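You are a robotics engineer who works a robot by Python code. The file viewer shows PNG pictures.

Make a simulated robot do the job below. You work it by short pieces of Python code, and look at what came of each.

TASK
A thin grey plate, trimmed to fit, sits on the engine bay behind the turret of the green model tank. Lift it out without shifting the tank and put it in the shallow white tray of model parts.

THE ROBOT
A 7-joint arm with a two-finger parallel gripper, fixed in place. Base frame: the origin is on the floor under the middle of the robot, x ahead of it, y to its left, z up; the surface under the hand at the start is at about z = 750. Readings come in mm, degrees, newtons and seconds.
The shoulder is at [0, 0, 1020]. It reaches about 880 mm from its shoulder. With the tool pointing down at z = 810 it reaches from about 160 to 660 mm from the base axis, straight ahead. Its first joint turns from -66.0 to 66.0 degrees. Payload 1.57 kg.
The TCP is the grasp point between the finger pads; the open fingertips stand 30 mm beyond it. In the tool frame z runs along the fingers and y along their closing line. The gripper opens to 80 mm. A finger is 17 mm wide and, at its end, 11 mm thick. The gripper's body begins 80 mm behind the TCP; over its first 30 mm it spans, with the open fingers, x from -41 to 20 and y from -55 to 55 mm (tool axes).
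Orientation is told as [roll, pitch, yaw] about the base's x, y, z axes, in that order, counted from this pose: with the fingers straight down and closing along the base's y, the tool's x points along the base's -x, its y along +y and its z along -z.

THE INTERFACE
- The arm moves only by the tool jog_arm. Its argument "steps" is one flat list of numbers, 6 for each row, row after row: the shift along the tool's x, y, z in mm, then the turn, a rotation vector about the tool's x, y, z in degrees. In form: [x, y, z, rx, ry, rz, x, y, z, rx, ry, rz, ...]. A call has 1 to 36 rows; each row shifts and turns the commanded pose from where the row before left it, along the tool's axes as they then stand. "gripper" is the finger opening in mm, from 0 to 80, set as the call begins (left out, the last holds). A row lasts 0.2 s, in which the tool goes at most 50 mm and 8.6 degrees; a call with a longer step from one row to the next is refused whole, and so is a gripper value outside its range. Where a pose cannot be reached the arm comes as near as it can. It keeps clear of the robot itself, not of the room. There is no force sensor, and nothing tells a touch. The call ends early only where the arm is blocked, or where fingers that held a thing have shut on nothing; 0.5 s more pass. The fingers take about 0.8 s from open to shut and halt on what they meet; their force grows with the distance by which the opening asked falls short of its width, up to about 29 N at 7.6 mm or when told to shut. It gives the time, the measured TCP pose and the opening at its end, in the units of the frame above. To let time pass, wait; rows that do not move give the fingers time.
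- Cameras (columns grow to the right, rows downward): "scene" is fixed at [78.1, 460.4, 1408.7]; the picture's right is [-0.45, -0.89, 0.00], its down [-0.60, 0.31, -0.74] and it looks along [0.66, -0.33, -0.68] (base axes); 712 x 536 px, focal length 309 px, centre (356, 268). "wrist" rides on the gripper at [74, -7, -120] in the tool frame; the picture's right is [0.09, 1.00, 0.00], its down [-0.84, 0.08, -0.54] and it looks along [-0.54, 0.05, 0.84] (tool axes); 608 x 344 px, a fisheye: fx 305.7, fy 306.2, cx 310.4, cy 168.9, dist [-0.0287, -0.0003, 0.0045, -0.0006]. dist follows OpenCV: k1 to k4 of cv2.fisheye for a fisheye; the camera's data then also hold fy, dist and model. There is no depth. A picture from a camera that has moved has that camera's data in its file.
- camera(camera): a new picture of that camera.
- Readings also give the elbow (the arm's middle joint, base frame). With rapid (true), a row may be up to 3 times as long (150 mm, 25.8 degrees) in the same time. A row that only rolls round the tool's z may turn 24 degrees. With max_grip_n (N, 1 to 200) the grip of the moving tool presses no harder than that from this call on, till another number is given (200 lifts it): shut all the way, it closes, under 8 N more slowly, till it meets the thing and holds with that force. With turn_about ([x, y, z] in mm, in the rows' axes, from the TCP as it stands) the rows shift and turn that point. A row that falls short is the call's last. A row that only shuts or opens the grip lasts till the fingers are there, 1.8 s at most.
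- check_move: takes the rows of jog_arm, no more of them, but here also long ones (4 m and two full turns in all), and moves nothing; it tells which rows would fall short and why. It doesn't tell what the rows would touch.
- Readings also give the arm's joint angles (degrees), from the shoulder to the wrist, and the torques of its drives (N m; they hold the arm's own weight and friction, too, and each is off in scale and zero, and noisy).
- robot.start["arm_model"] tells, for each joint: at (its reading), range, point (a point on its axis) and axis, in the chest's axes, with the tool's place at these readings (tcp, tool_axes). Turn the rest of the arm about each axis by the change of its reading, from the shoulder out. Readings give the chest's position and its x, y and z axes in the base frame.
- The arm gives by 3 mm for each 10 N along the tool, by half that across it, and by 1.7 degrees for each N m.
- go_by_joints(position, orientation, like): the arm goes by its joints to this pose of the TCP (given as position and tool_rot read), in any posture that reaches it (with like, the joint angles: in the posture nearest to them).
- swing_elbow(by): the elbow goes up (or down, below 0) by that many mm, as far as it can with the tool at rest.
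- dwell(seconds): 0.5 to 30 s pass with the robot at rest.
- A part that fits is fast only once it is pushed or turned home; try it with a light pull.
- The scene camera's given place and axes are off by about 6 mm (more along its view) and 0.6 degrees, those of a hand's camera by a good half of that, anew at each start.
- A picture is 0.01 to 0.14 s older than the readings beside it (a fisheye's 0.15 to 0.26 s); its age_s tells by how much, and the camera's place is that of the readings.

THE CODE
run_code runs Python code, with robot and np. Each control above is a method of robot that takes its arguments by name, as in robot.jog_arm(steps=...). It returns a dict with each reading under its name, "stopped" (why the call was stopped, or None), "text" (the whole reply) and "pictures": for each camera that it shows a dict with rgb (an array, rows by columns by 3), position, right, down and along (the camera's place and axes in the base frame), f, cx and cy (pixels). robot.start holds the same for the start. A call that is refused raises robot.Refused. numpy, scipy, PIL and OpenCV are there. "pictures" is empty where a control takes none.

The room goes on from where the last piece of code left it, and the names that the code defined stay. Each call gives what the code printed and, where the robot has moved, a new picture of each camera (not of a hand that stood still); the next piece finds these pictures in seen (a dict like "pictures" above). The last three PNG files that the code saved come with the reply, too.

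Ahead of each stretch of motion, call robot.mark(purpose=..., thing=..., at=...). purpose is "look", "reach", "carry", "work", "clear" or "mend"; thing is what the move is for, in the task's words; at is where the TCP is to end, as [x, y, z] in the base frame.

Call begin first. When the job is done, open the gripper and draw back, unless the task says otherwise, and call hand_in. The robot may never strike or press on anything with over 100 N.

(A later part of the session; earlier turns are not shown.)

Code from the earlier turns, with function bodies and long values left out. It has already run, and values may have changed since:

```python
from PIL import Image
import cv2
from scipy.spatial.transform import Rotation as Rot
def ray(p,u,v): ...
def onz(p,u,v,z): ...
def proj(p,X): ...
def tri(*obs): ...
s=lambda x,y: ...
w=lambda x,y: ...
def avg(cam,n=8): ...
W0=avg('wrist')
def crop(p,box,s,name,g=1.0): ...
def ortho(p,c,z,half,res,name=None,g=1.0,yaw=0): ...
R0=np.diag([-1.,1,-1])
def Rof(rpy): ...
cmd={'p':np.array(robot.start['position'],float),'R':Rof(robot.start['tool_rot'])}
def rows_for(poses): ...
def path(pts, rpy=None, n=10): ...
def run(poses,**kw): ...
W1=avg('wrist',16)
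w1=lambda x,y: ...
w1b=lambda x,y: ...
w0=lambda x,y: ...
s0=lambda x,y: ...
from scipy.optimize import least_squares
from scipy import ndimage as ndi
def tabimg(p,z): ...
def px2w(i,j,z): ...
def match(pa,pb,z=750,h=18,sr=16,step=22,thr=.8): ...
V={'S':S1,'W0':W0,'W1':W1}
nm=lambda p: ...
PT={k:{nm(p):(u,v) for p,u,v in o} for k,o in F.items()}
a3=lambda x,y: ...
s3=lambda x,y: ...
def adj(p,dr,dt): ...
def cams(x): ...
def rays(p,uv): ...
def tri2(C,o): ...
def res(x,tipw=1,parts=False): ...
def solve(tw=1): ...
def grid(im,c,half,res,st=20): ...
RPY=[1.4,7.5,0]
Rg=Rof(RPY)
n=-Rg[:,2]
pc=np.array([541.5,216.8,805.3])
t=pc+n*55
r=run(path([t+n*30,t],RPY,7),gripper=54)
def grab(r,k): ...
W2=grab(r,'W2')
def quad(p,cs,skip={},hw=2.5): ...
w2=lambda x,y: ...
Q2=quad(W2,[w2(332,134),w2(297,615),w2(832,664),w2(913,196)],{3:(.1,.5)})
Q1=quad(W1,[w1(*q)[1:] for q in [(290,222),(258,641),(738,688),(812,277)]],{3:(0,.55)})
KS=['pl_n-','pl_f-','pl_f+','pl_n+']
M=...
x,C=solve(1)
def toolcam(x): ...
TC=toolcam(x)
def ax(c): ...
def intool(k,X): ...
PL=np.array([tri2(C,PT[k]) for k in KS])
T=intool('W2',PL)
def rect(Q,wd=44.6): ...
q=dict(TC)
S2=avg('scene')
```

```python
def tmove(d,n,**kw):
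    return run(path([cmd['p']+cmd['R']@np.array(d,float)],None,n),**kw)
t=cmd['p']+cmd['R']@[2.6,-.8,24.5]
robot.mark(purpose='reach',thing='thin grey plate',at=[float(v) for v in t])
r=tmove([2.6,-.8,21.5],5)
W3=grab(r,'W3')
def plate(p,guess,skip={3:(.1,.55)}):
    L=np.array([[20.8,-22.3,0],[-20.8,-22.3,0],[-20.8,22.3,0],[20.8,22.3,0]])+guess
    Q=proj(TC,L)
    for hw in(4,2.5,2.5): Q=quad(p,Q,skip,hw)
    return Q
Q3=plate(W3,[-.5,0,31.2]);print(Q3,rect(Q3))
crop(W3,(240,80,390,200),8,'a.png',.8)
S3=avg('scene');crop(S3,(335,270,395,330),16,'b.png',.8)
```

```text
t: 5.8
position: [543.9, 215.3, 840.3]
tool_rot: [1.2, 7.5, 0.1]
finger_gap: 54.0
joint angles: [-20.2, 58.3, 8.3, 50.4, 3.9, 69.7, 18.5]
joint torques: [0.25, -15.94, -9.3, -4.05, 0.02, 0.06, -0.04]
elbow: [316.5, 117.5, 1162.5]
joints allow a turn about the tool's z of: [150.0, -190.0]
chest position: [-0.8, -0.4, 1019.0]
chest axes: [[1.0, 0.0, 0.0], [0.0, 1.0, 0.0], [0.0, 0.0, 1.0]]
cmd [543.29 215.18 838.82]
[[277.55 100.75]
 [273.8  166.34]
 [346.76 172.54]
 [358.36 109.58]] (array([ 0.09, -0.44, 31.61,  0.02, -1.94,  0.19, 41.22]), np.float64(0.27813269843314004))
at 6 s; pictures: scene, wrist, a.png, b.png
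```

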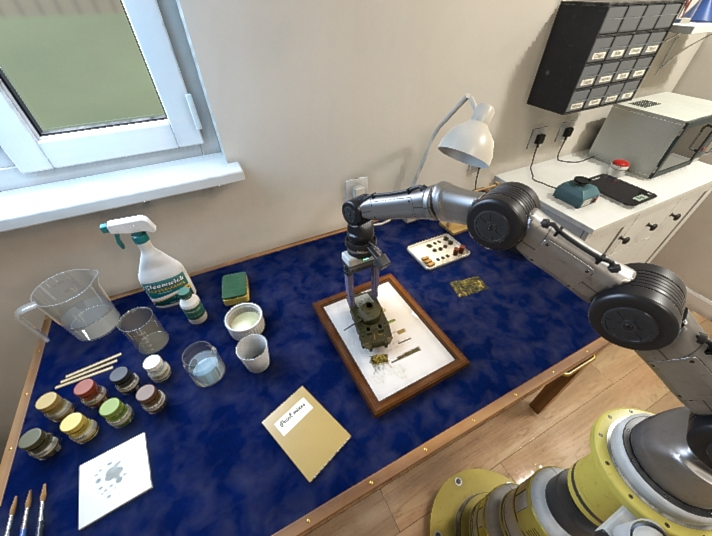

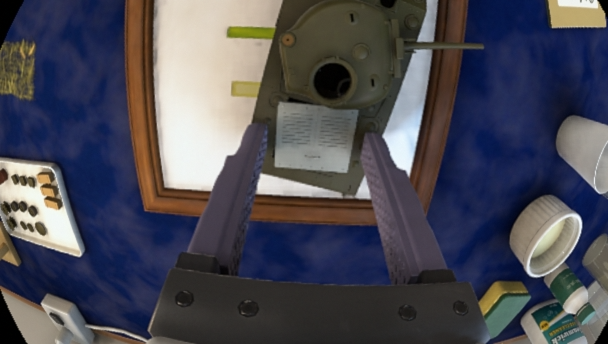

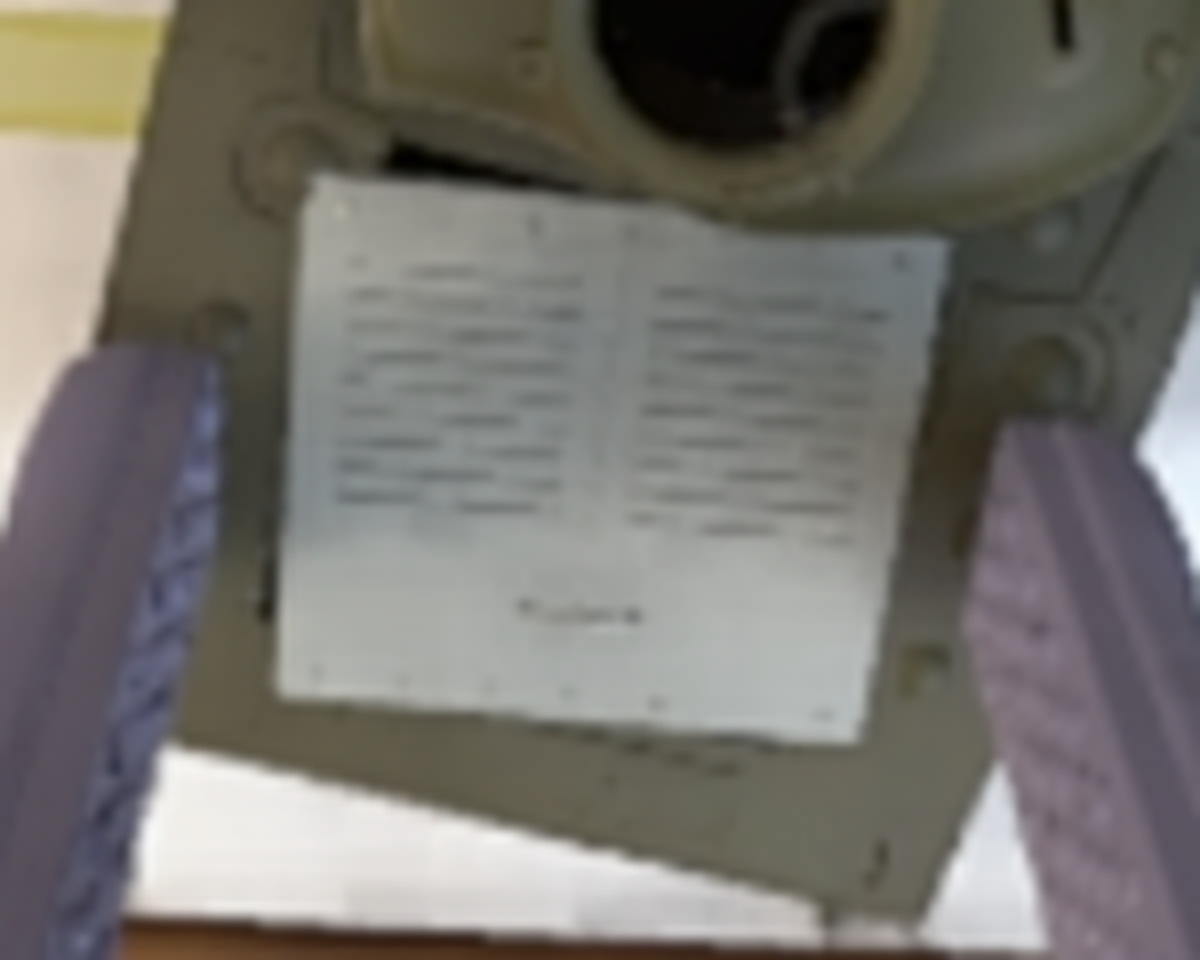

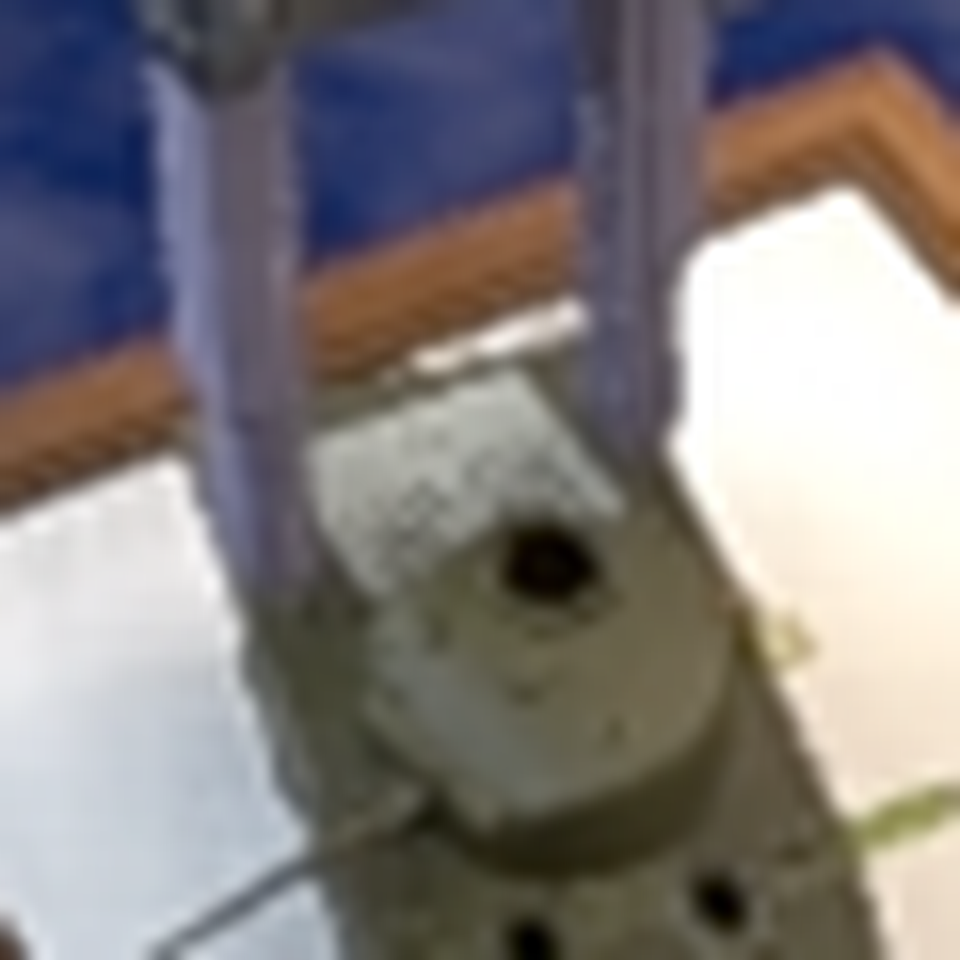

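```python
r=tmove([.2,-.3,3.5],2)
W4=grab(r,'W4')
Q4=plate(W4,[0,0,28.1]);print(Q4,rect(Q4))
crop(W4,(240,80,390,200),8,'a.png',.8)
```

```text
t: 6.4
position: [544.1, 215.0, 840.2]
tool_rot: [1.2, 7.3, 0.2]
finger_gap: 54.0
joint angles: [-20.1, 58.1, 8.4, 50.5, 4.0, 69.5, 18.4]
joint torques: [1.1, -13.06, -7.28, -3.19, -0.18, -0.09, -0.07]
elbow: [318.4, 116.9, 1165.5]
joints allow a turn about the tool's z of: [150.0, -190.0]
chest position: [-0.9, -0.4, 1019.0]
chest axes: [[1.0, 0.0, 0.0001], [0.0, 1.0, 0.0], [-0.0001, 0.0, 1.0]]
cmd [542.64 214.97 835.37]
[[279.1  101.88]
 [275.27 167.66]
 [348.4  173.93]
 [360.33 110.99]] (array([-0.18,  0.54, 30.61, -0.2 , -1.48,  0.18, 41.34]), np.float64(0.32007241493450067))
at 7 s; pictures: scene, wrist, a.png
```

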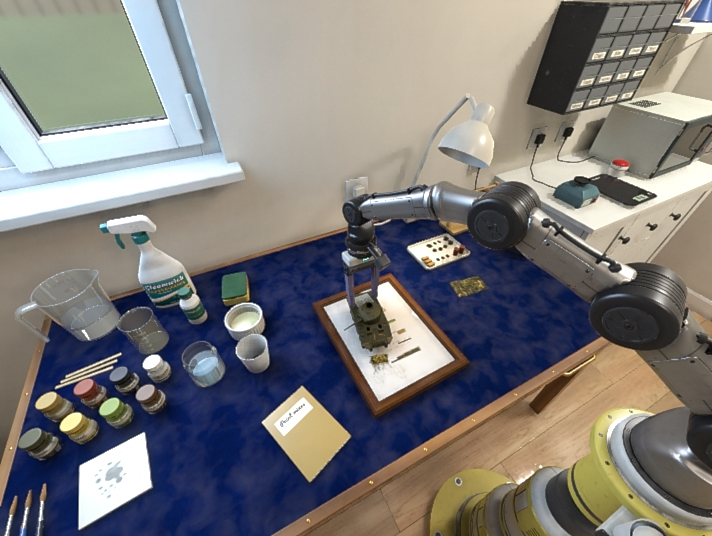

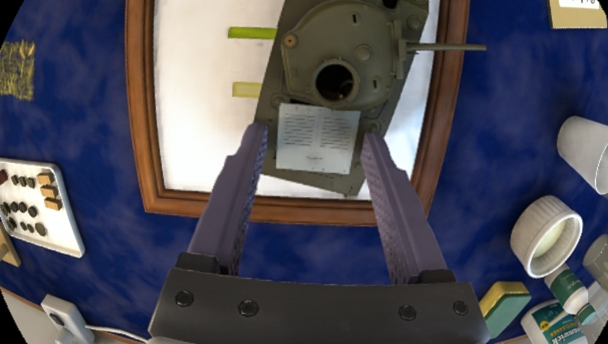

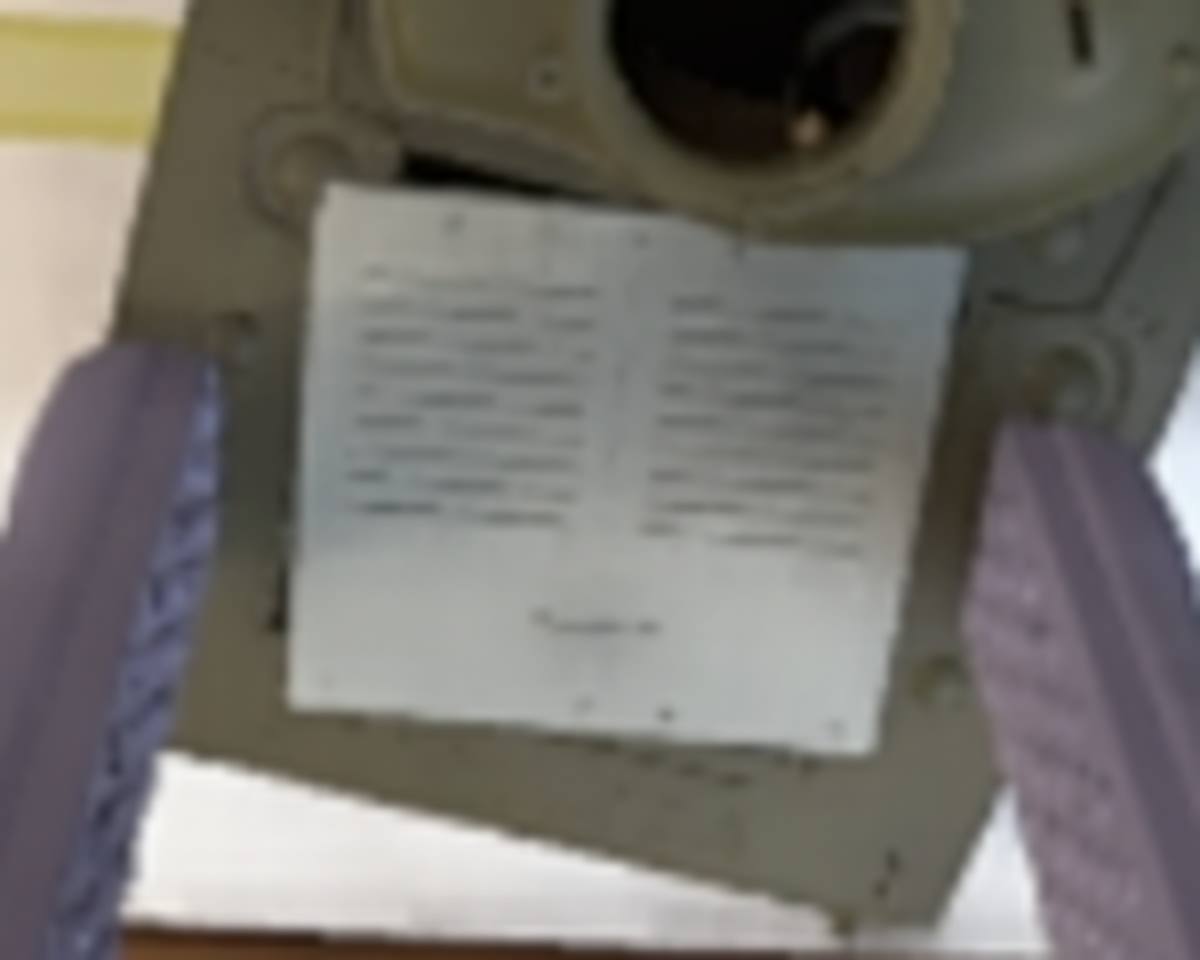

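```python
AM=robot.start['arm_model']
def fk(q):
    Rr=np.eye(3);tt=np.zeros(3);A=[];Pp=[]
    for i in range(7):
        a=np.array(AM['axis'][i],float);a/=np.linalg.norm(a);p=np.array(AM['point'][i],float)
        A.append(Rr@a);Pp.append(Rr@p+tt)
        Q=Rot.from_rotvec(a*np.radians(q[i]-AM['at'][i])).as_matrix()
        tt=tt+Rr@(p-Q@p);Rr=Rr@Q
    return Rr@AM['tcp']+tt,Rr@np.array(AM['tool_axes']).T,np.array(A),np.array(Pp)
def wrench(r,r0):
    p,R,A,Pp=fk(r['joint angles']);tip=p+R[:,2]*30
    J=np.hstack([np.cross(A,(tip-Pp)/1000)@R,A@R]);d=-(np.array(r['joint torques'])-r0['joint torques'])
    wt=1/np.array([.15,.2,.15,.1,.02,.02,.02])
    wv=np.linalg.lstsq(J*wt[:,None],d*wt,rcond=None)[0];return wv*[1,1,1,1000,1000,1000],J@wv-d
print(wrench(W4['r'],W3['r']));print(wrench(W3['r'],W2['r']))
for k in('W2','W3','W4'):
    print(V[k]['r']['joint angles'],fk(V[k]['r']['joint angles'])[0]+[0,0,1020],V[k]['tcp'],V[k]['cmd'])
for k,Q in(('W3',Q3),('W4',Q4)):
    for i,kk in enumerate(KS): PT[kk][k]=tuple(Q[i])
    C[k]=adj(V[k],x[6:9],V[k]['R']@R0@x[9:12])
for a,b in[('W1','W3'),('W2','W3'),('S','W3'),('W3','W4'),('W1','W4')]: M[(a,b)]=match(C[a],C[b],746.3,sr=6,step=22)
x,C=solve(1);TCn=toolcam(x);print(TCn['position'])
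PL=np.array([tri2(C,PT[k]) for k in KS])
for k in('W2','W3','W4'): print(k,((PL-C[k]['position'])@ax(C[k])@ax(TCn).T+TCn['position']).mean(0))
```

```text
(array([   3.73,    0.53,   -4.47,  -11.42, -729.1 ,   30.08]), array([-0.  , -0.08,  0.1 , -0.03, -0.  ,  0.  ,  0.  ]))
(array([ -0.69,   0.51,  -0.31, 128.88, 172.65,  -0.04]), array([ 0.  ,  0.12, -0.15,  0.05,  0.  , -0.  , -0.  ]))
[-20.1, 58.7, 6.5, 48.3, 3.8, 73.2, 18.7] [549.01 215.8  858.95] [549.1 216.8 858.5] [548.68 215.46 859.81]
[-20.2, 58.3, 8.3, 50.4, 3.9, 69.7, 18.5] [543.52 214.96 838.85] [543.9 215.3 840.3] [543.29 215.18 838.82]
[-20.1, 58.1, 8.4, 50.5, 4.0, 69.5, 18.4] [544.11 214.45 839.65] [544.1 215.  840.2] [542.64 214.97 835.37]
[  0.17   0.16   0.3    2.3    4.29  -7.03  -0.17   0.12   0.53  -5.82  -2.08   3.77 747.43   7.96   0.49]
[[ 0.01  0.01 -0.08  0.37  0.5  -0.05]
 [-0.01 -0.03  0.02 -1.45 -0.11  1.2 ]
 [ 0.03 -0.11  0.04  0.13 -0.1   0.85]
 [-0.03  0.01  0.04  0.13  0.   -0.45]
 [-0.    0.21 -0.01 -0.04 -0.23 -1.2 ]]
{'W0W1': 0.4, 'SW0': 0.3, 'SW1': 0.3, 'W1W2': 0.18, 'W0W2': 0.3, 'SW2': 0.33, 'W1W3': 0.32, 'W2W3': 0.27, 'SW3': 0.41, 'W3W4': 0.1, 'W1W4': 0.25, 'pl_n-': 0.54, 'pl_f-': 0.22, 'pl_f+': 0.28, 'h_f-': 0.74, 'h_f+': 0.9, 'cup': 0.1, 'hat-': 0.21, 'hat+': 0.42, 'pap1': 0.28, 'nb1': 0.51, 'nb2': 0.41, 'pap2': 0.43, 'pap3': 0.14, 'gun': 0.14, 'pl_n+': 0.27, 'cap+': 0.04, 'b1': 0.03, 'b2': 0.48, 'b3': 0.1, 'bay': 0.09, 'tips': 0.7, 'prior': 0.99}
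pl_n- [519.07 194.22 811.42]
pl_f- [560.69 194.21 805.43]
pl_f+ [560.78 238.72 806.15]
h_f- [565.69 173.63 799.29]
h_f+ [578.84 247.27 800.99]
cup [502.37 220.03 832.08]
hat- [449.53 218.8  809.94]
hat+ [455.08 247.04 808.96]
pap1 [609.86  96.79 760.66]
nb1 [423.21 426.69 752.65]
nb2 [386.49 526.93 751.73]
pap2 [320.41  89.37 759.44]
pap3 [315.66 295.18 758.37]
gun [470.36 302.74 821.3 ]
pl_n+ [519.73 238.54 811.29]
cap+ [529.78 248.82 806.61]
b1 [542.51 245.28 807.66]
b2 [556.71 244.37 799.2 ]
b3 [533.97 188.25 799.08]
bay [517.03 199.91 809.35]
[  78.92  -10.18 -123.67]
W2 [ 2.04 -0.8  52.55]
W3 [ 0.1  -0.41 31.46]
W4 [-0.08  0.59 30.32]
at 7 s; pictures: none, as the robot has not moved
```

```python
t=cmd['p']+cmd['R']@[0,.3,-1.8]
robot.mark(purpose='reach',thing='thin grey plate',at=[float(v) for v in t])
r=tmove([0,.3,-1.8],1);print(wrench(r,W3['r'])[0])
r=tmove([0,0,0],1,gripper=0,max_grip_n=7);print(wrench(r,W3['r'])[0])
W5=grab(r,'W5');del V['W5']
crop(W5,(240,80,390,200),8,'a.png',.8)
```

```text
t: 6.9
position: [544.1, 215.0, 840.1]
tool_rot: [1.4, 7.4, 0.2]
finger_gap: 54.0
joint angles: [-20.1, 58.2, 8.4, 50.4, 4.0, 69.6, 18.4]
joint torques: [0.0, -13.4, -8.62, -4.27, -0.05, -0.24, 0.03]
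elbow: [315.9, 114.9, 1161.8]
joints allow a turn about the tool's z of: [150.0, -190.0]
chest position: [-0.9, -0.4, 1019.0]
chest axes: [[1.0, 0.0, 0.0001], [0.0, 1.0, 0.0], [-0.0001, 0.0, 1.0]]
cmd [542.87 215.22 837.16]
[    9.28    -3.72    -2.72  -934.86 -2013.78   -69.89]
t: 8.1
position: [544.8, 214.6, 840.5]
tool_rot: [1.2, 7.3, 0.1]
finger_gap: 43.7
joint angles: [-20.1, 58.2, 8.4, 50.4, 3.8, 69.6, 18.6]
joint torques: [-0.84, -13.66, -7.66, -3.33, 0.23, -0.02, -0.01]
elbow: [315.9, 114.9, 1161.8]
joints allow a turn about the tool's z of: [150.0, -190.0]
chest position: [-0.8, -0.4, 1019.0]
chest axes: [[1.0, 0.0, 0.0], [0.0, 1.0, 0.0], [0.0, 0.0, 1.0]]
cmd [542.87 215.22 837.16]
[   1.76   -2.4    -3.72 -375.27 -433.75  -29.96]
at 8 s; pictures: scene, wrist, a.png
```

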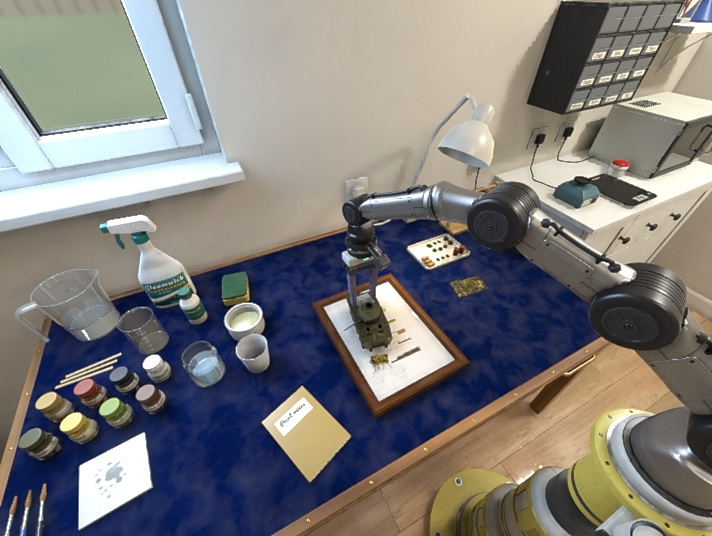

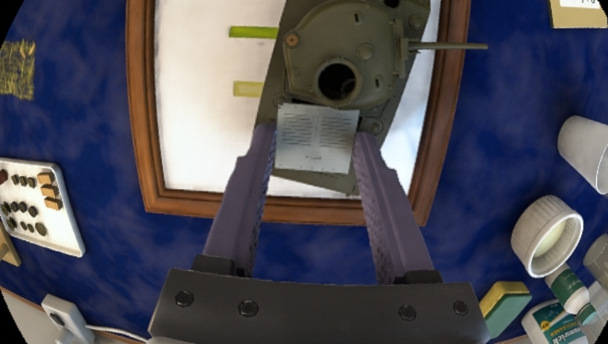

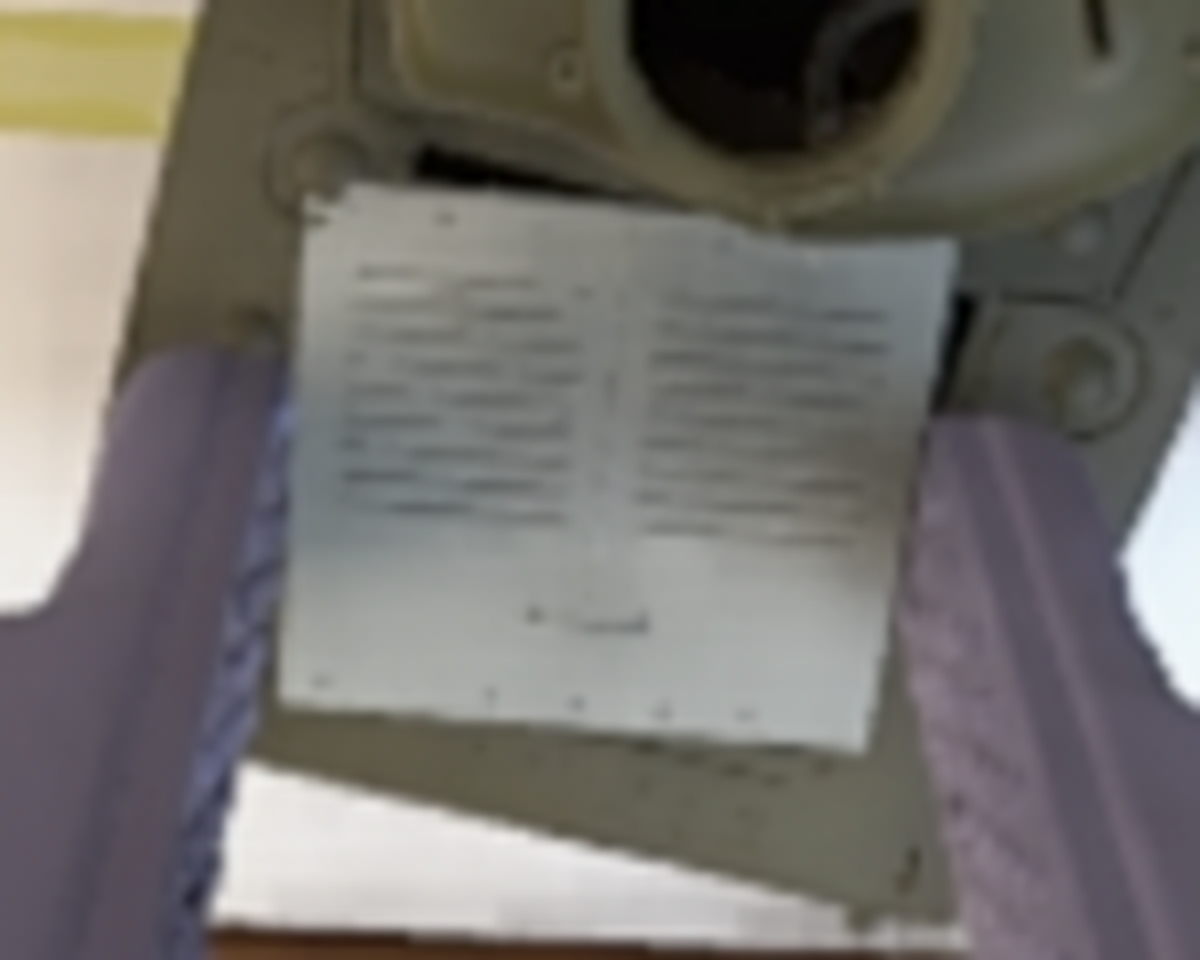

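```python
t=cmd['p']+cmd['R']@[-3,0,-48]
robot.mark(purpose='carry',thing='thin grey plate',at=[float(v) for v in t])
r=tmove([-3,0,-48],8)
W6=grab(r,'W6');del V['W6']
crop(W6,(240,60,390,200),8,'a.png',.8)
S6=avg('scene');crop(S6,(330,260,410,360),10,'b.png',.8)
```

```text
t: 10.1
position: [553.8, 213.1, 884.0]
tool_rot: [1.3, 7.4, 0.1]
finger_gap: 43.3
joint angles: [-19.6, 58.4, 4.8, 46.4, 3.8, 77.0, 18.5]
joint torques: [0.24, -15.19, -9.82, -4.89, 0.02, 0.22, -0.02]
elbow: [315.5, 108.7, 1173.3]
joints allow a turn about the tool's z of: [150.0, -190.0]
chest position: [-0.8, -0.4, 1019.0]
chest axes: [[1.0, 0.0, 0.0], [0.0, 1.0, 0.0], [0.0, 0.0, 1.0]]
cmd [552.11 214.05 884.35]
at 10 s; pictures: scene, wrist, a.png, b.png
```

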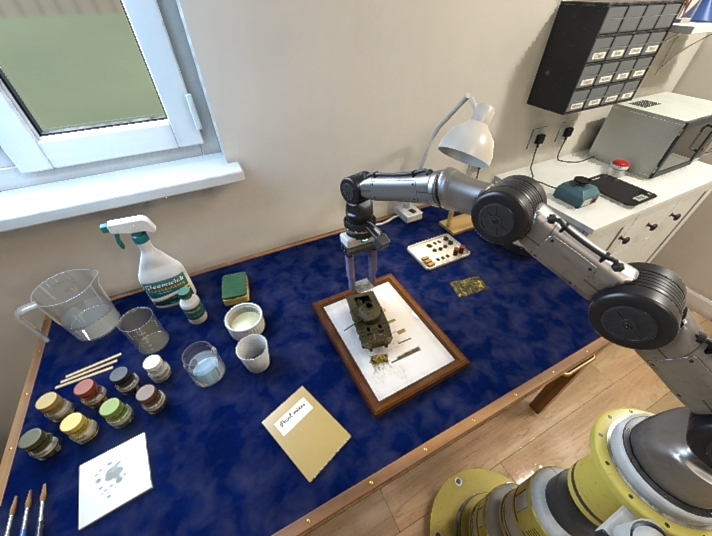

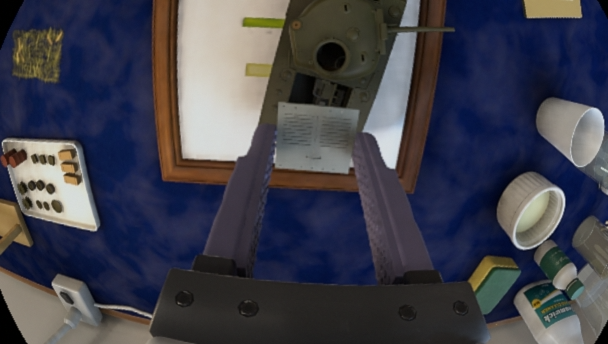

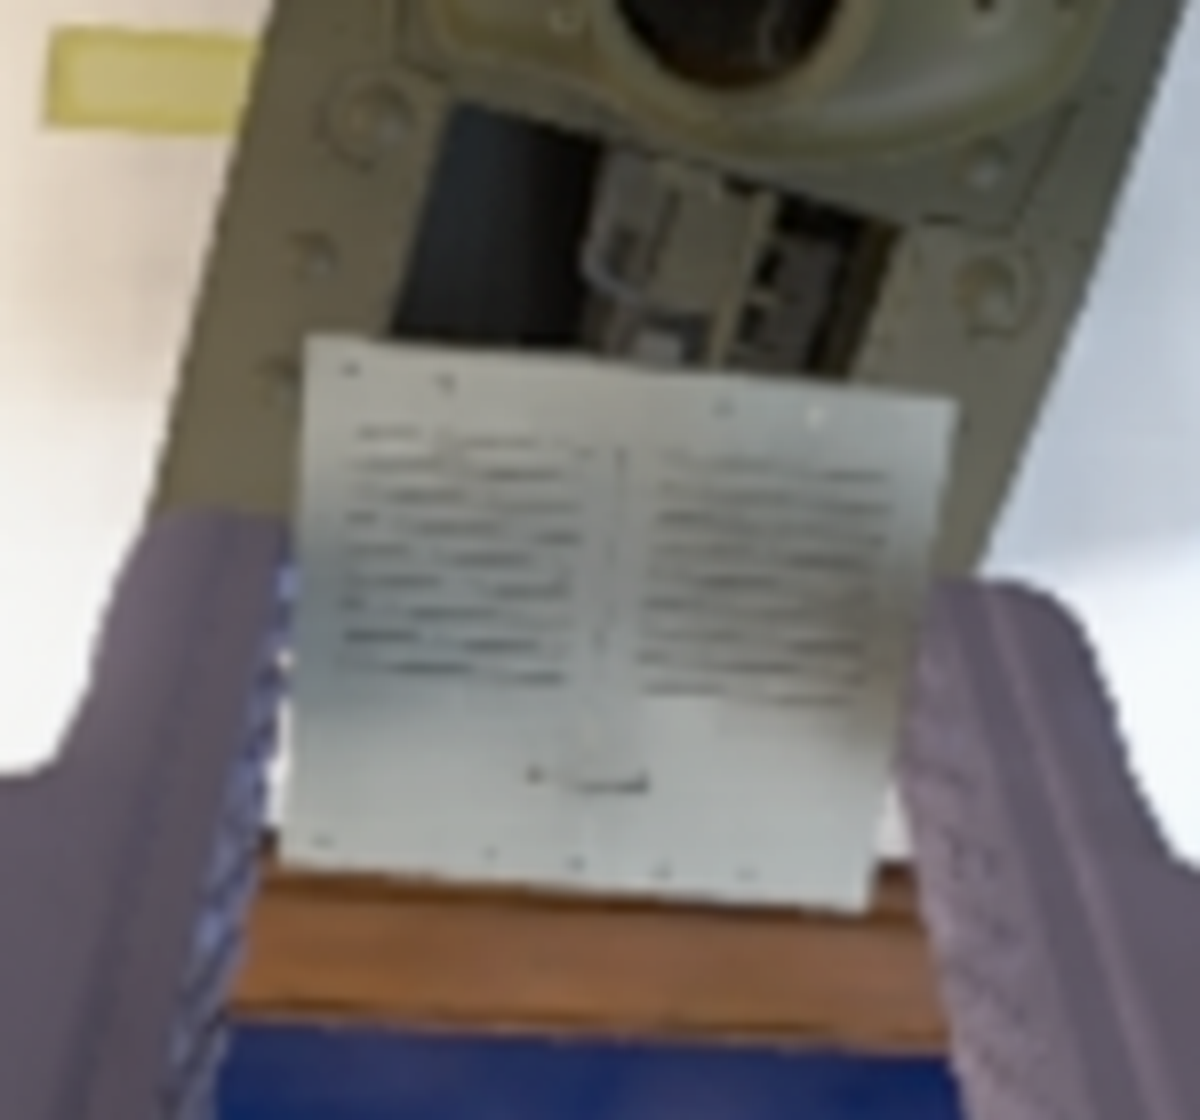

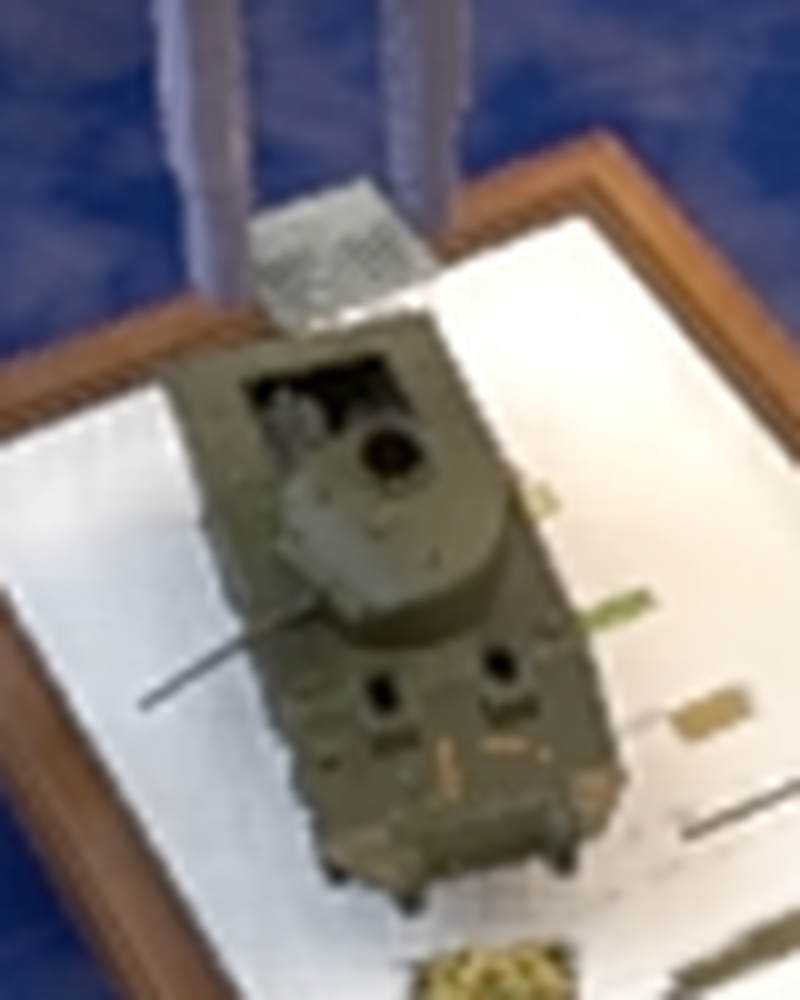

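```python
crop(S6,(385,80,515,235),7,'a.png',1.2)
crop(W0,(20,280,180,344),8,'b.png',1.0)
crop(W1,(0,230,140,344),8,'c.png',1.0)
for y in(-80,-120,-160,-200,-240):
    o,d=ray(C['S'],465,157);print(o+d*(y-o[1])/d[1])
print(tri((C['S'],465,157),(C['W0'],85,345)))
print(onz(C['S'],406.5,207,780))
```

```text
[ 599.56  -80.   1101.51]
[ 637.68 -120.   1079.47]
[ 675.81 -160.   1057.43]
[ 713.93 -200.   1035.38]
[ 752.06 -240.   1013.34]
(array([ 696.1, -184.6, 1047.5]), [3.4, 3.4])
[ 900.8  -157.65  780.  ]
at 10 s; pictures: a.png, b.png, c.png
```

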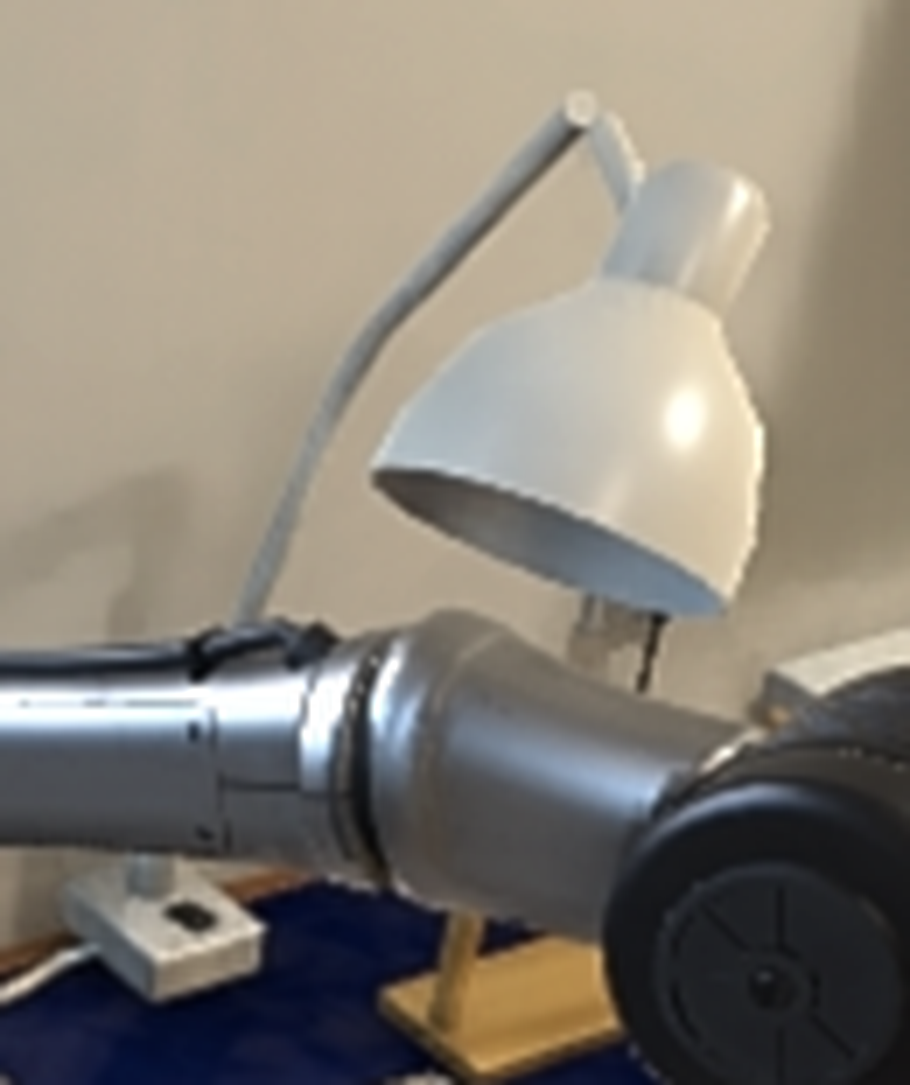

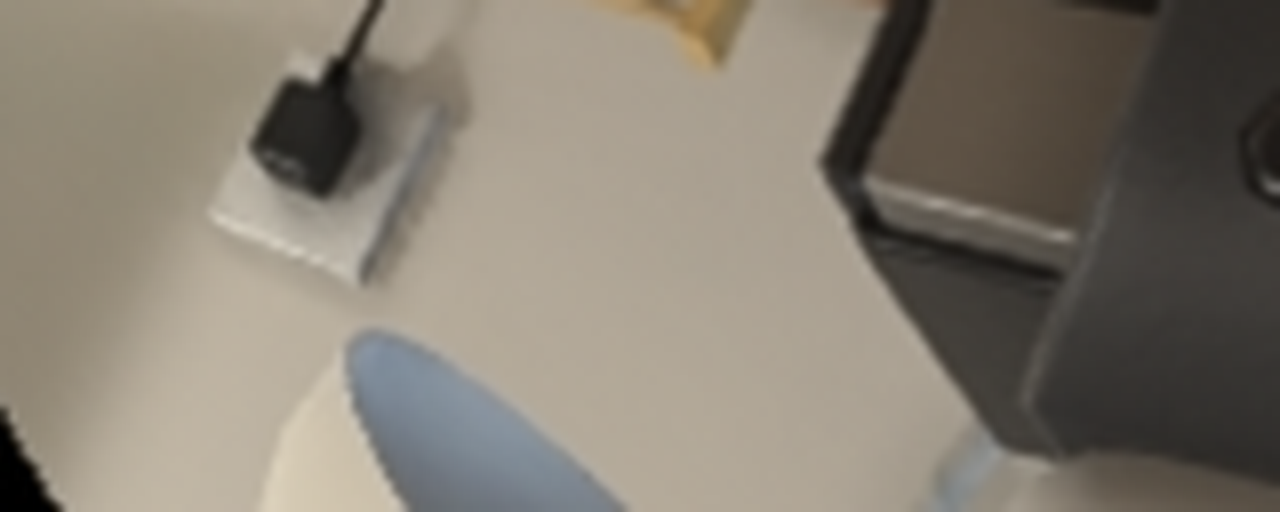

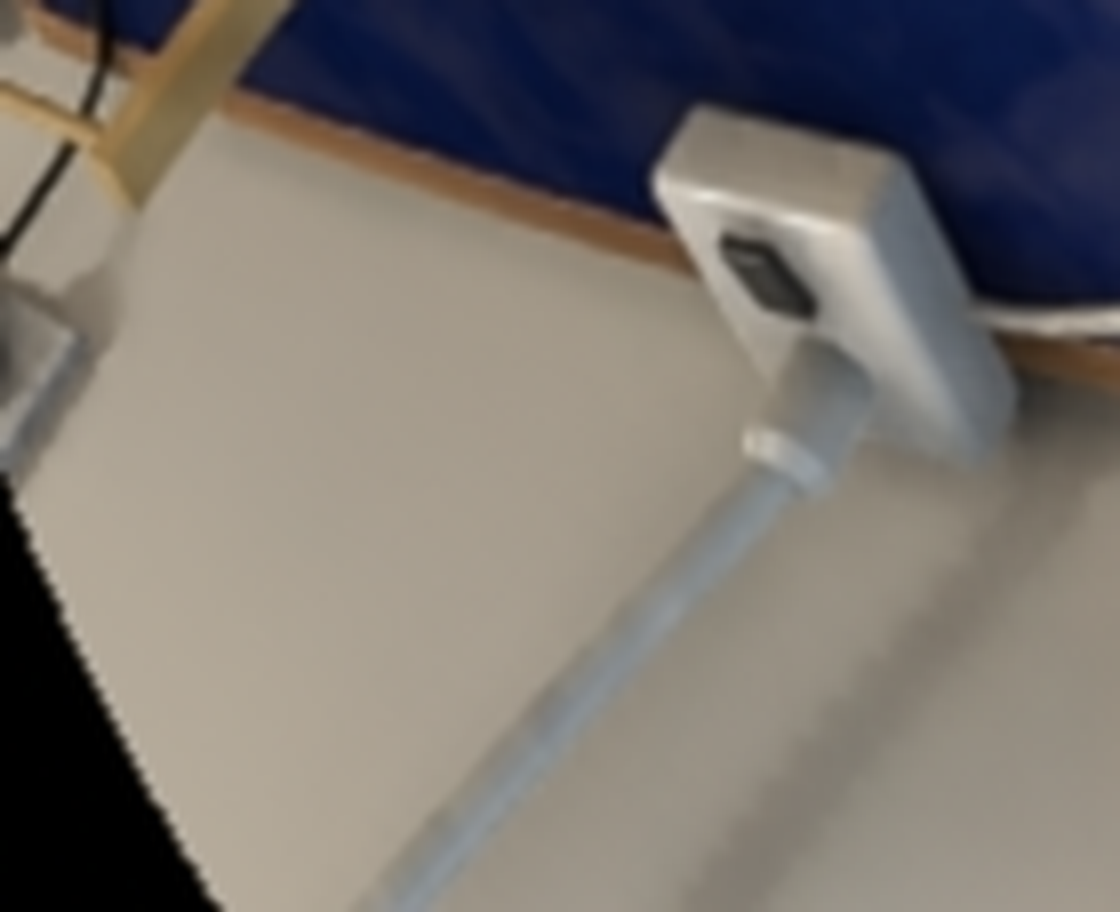

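```python
rs=[(385+a/7-.5,80+b/7-.5) for a,b in [(372,472),(420,470),(500,487),(600,527),(680,572),(724,606),(690,615),(600,596),(500,560),(420,515)]]
rw=[(20+a/8-.5,280+b/8-.5) for a,b in [(408,508),(370,440),(347,370),(352,340),(375,329),(430,352),(520,420),(622,508)]]
th=np.linspace(0,2*np.pi,1500)
def circ(y): return Rot.from_euler('yx',y[3:5],degrees=True).apply(np.stack([np.cos(th),np.sin(th),0*th],1)*y[5])+y[:3]
def f(y):
    X=circ(y);o=[]
    for c,pts in((C['S'],rs),(C['W0'],rw)):
        uv=proj(c,X);o+=[np.linalg.norm(uv-p,axis=1).min() for p in pts]
    return o
for y0 in([696,-184,1047,30,20,70],[660,-150,1060,30,30,65],[696,-184,1047,5,5,70]):
    o=least_squares(f,y0,diff_step=1e-3);X=circ(o.x);print(o.x,o.cost,X.min(0),X.max(0))
    if y0[3]==30 and y0[0]==696: LAMP=o.x
RIM=circ(LAMP);nl=Rot.from_euler('yx',LAMP[3:5],degrees=True).apply([0,0,1]);print(nl)
SH=np.vstack([(RIM[::15]-LAMP[:3])*k+LAMP[:3]+nl*h for k,h in[(1,0),(.97,25),(.85,55),(.6,80),(.35,95),(.35,140)]])
for pit in(-7,-8,-9,-10,-12):
  for z in(756,790):
    Rp=Rof([0,pit,0]);tip=np.array([684,-77,z]);t=tip-Rp[:,2]*30;wr=t-Rp[:,2]*221
    print(pit,z,wr,np.linalg.norm(SH-wr,axis=1).min().round(),robot.check_move(steps=rows_for(path([t],[0,pit,0],8)))['text'][:90])
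c=(680,-100)
Image.fromarray(np.hstack([grid(ortho(C[k],c,750,75,5,g=2),c,75,5) for k in('W1','W3')])).save('a.png')
```

```text
[ 662.08 -136.67 1067.05   11.57   31.59   68.32] 1.1678627546418232 [ 595.15 -195.3  1029.41] [ 729.01  -78.03 1104.68]
[ 663.16 -137.4  1066.6    11.53   31.56   68.6 ] 1.2324562592655244 [ 595.95 -196.3  1028.84] [ 730.38  -78.51 1104.36]
[ 677.38 -154.92 1059.48   -7.03   12.43   65.69] 45.28051555323725 [ 612.18 -219.1  1043.31] [ 742.58  -90.74 1075.65]
[ 0.2  -0.51  0.83]
-7 756 [ 653.41  -77.   1005.13] 97.0 every row is in reach
-7 790 [ 653.41  -77.   1039.13] 64.0 every row is in reach
-8 756 [ 649.07  -77.   1004.56] 99.0 every row is in reach
-8 790 [ 649.07  -77.   1038.56] 66.0 every row is in reach
-9 756 [ 644.73  -77.   1003.91] 100.0 every row is in reach
-9 790 [ 644.73  -77.   1037.91] 67.0 every row is in reach
-10 756 [ 640.41  -77.   1003.19] 102.0 every row is in reach
-10 790 [ 640.41  -77.   1037.19] 68.0 every row is in reach
-12 756 [ 631.81  -77.   1001.52] 103.0 every row is in reach
-12 790 [ 631.81  -77.   1035.52] 70.0 every row is in reach
at 10 s; pictures: scene, wrist, a.png
```

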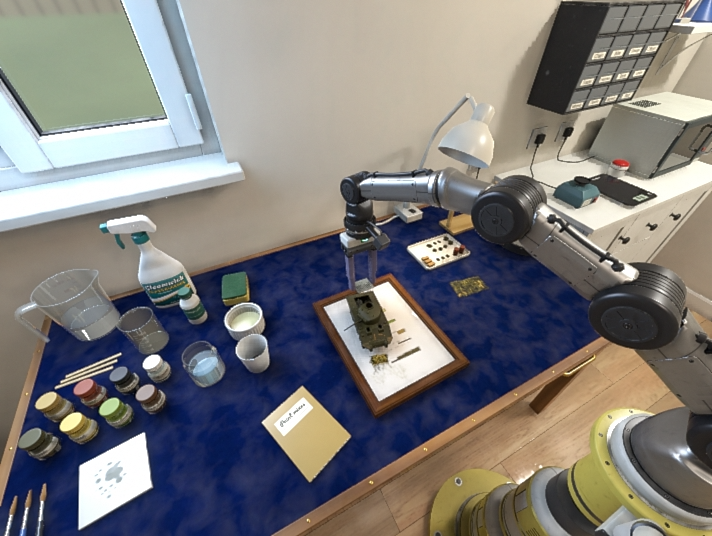

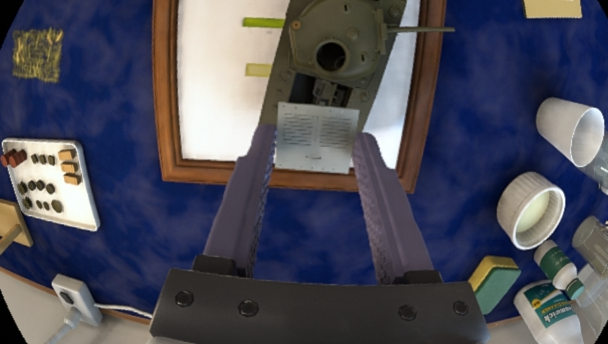

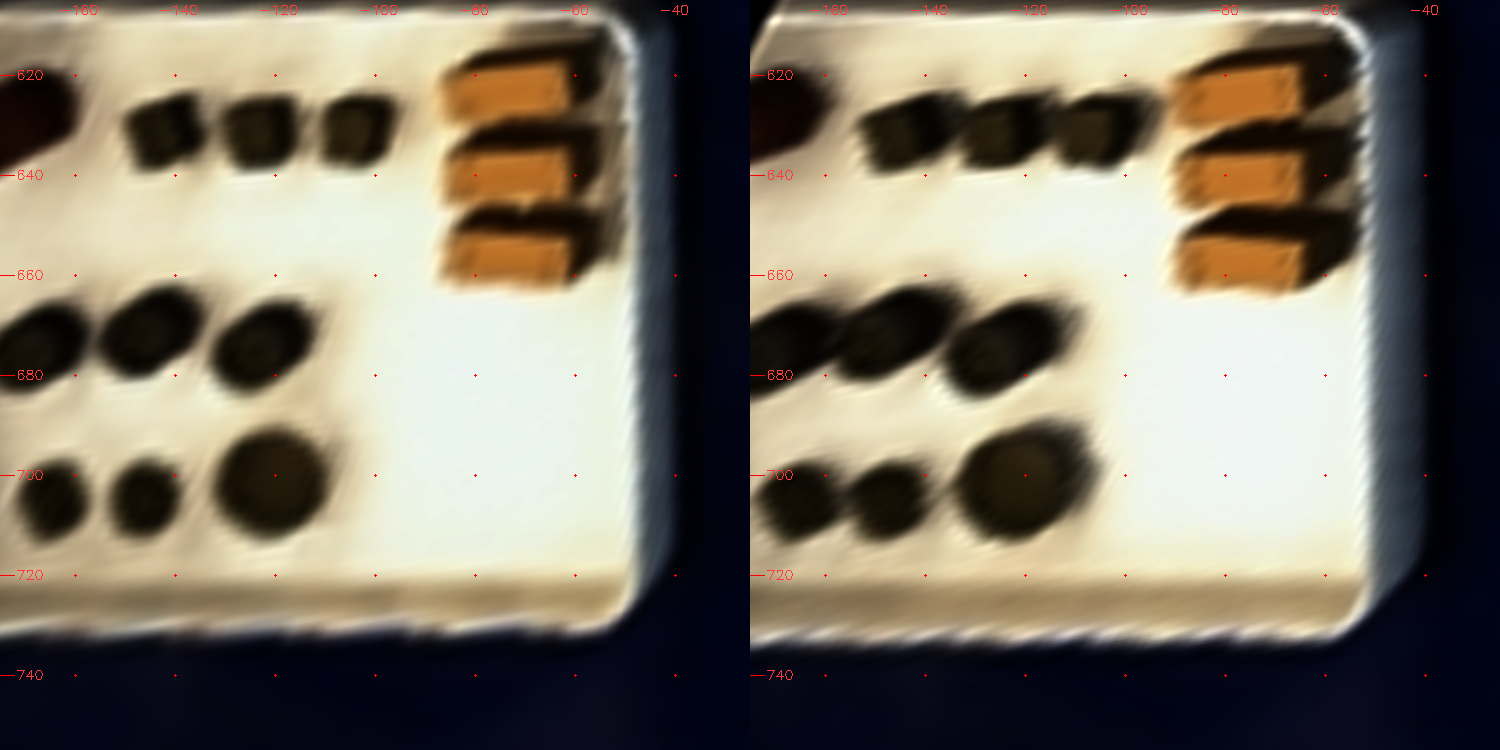

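```python
RP=[0,-8.5,0];Rp=Rof(RP);t=np.array([686.5,-80.5,777])-Rp[:,2]*30
ps=path([(585,115,890),(675,45,t[2]),t],RP,16)
for p,R in ps:
    wr=p-R[:,2]*221;print((p+R[:,2]*30).round(),wr.round(),np.linalg.norm(SH-wr,axis=1).min().round())
print(robot.check_move(steps=rows_for(ps))['text'])
wr=W6['tcp']-W6['R'][:,2]*221
im=np.array(Image.fromarray(S6['rgb']).crop((325,155,445,255)).resize((960,800),Image.LANCZOS))
uv=(proj(C['S'],wr)[0]+.5-[325,155])*8;dp=(wr-C['S']['position'])@C['S']['along']
for rad in(40,50,60): cv2.circle(im,tuple(int(v) for v in uv),int(rad*308.8/dp*8),(255,0,0),1)
Image.fromarray(im).save('a.png')
```

```text
[550. 211. 855.] [ 581.  205. 1104.] 294.0
[553. 201. 855.] [ 583.  195. 1104.] 284.0
[560. 186. 854.] [ 587.  180. 1103.] 269.0
[570. 167. 851.] [ 592.  162. 1101.] 249.0
[583. 145. 845.] [ 600.  140. 1095.] 227.0
[598. 122. 837.] [ 608.  117. 1087.] 203.0
[614.  97. 826.] [ 618.   94. 1077.] 179.0
[630.  72. 815.] [ 628.   69. 1066.] 156.0
[645.  46. 805.] [ 637.   44. 1055.] 134.0
[659.  21. 795.] [ 644.   19. 1045.] 114.0
[669.  -5. 787.] [ 648.   -6. 1037.] 98.0
[677. -29. 782.] [ 651.  -30. 1031.] 87.0
[682. -50. 779.] [ 652.  -50. 1028.] 81.0
[685. -66. 777.] [ 651.  -66. 1026.] 78.0
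[686. -77. 777.] [ 650.  -77. 1025.] 78.0
[686. -80. 777.] [ 649.  -80. 1025.] 79.0
every row is in reach
at 10 s; pictures: scene, wrist, a.png
```

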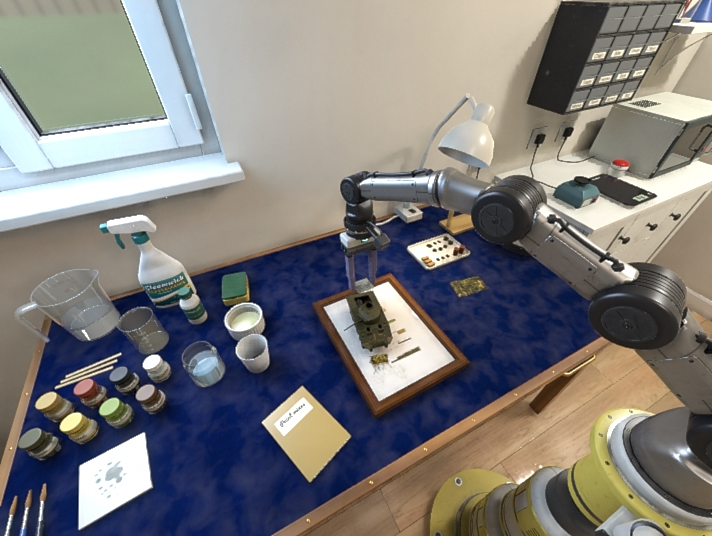

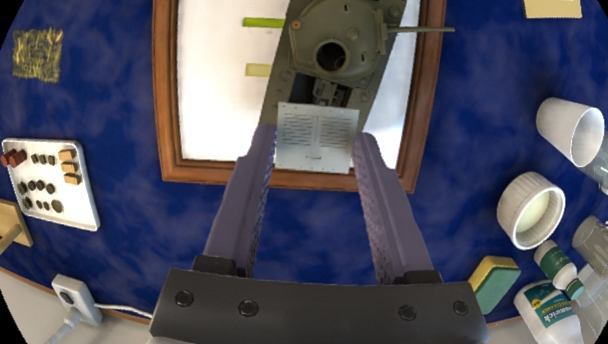

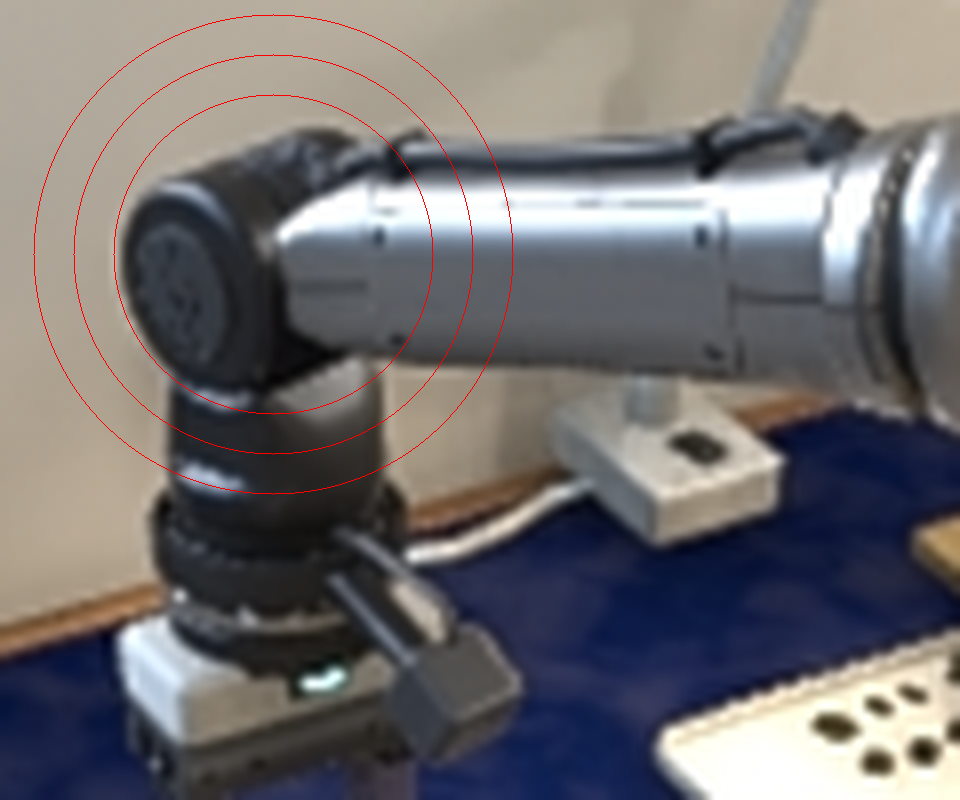

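```python
robot.mark(purpose='carry',thing='thin grey plate',at=[float(t[0]),float(t[1]),784.])
r=run(ps)
W7=grab(r,'W7')
crop(W7,(200,40,420,220),6,'a.png',1.3)
S7=avg('scene');crop(S7,(385,130,515,290),7,'b.png',1)
```

```text
t: 13.8
position: [683.1, -83.2, 805.9]
tool_rot: [-0.3, -8.4, 0.0]
finger_gap: 43.3
joint angles: [7.2, 78.1, -0.1, 26.2, 0.8, 67.5, -7.5]
joint torques: [0.2, -16.93, -10.65, -5.32, -0.05, -0.04, -0.03]
elbow: [365.0, -45.7, 1069.1]
joints allow a turn about the tool's z of: [180.0, -160.0]
chest position: [-0.8, -0.4, 1019.0]
chest axes: [[1.0, 0.0, 0.0], [0.0, 1.0, 0.0], [0.0, 0.0, 1.0]]
cmd [682.07 -80.5  806.67]
at 14 s; pictures: scene, wrist, a.png, b.png
```

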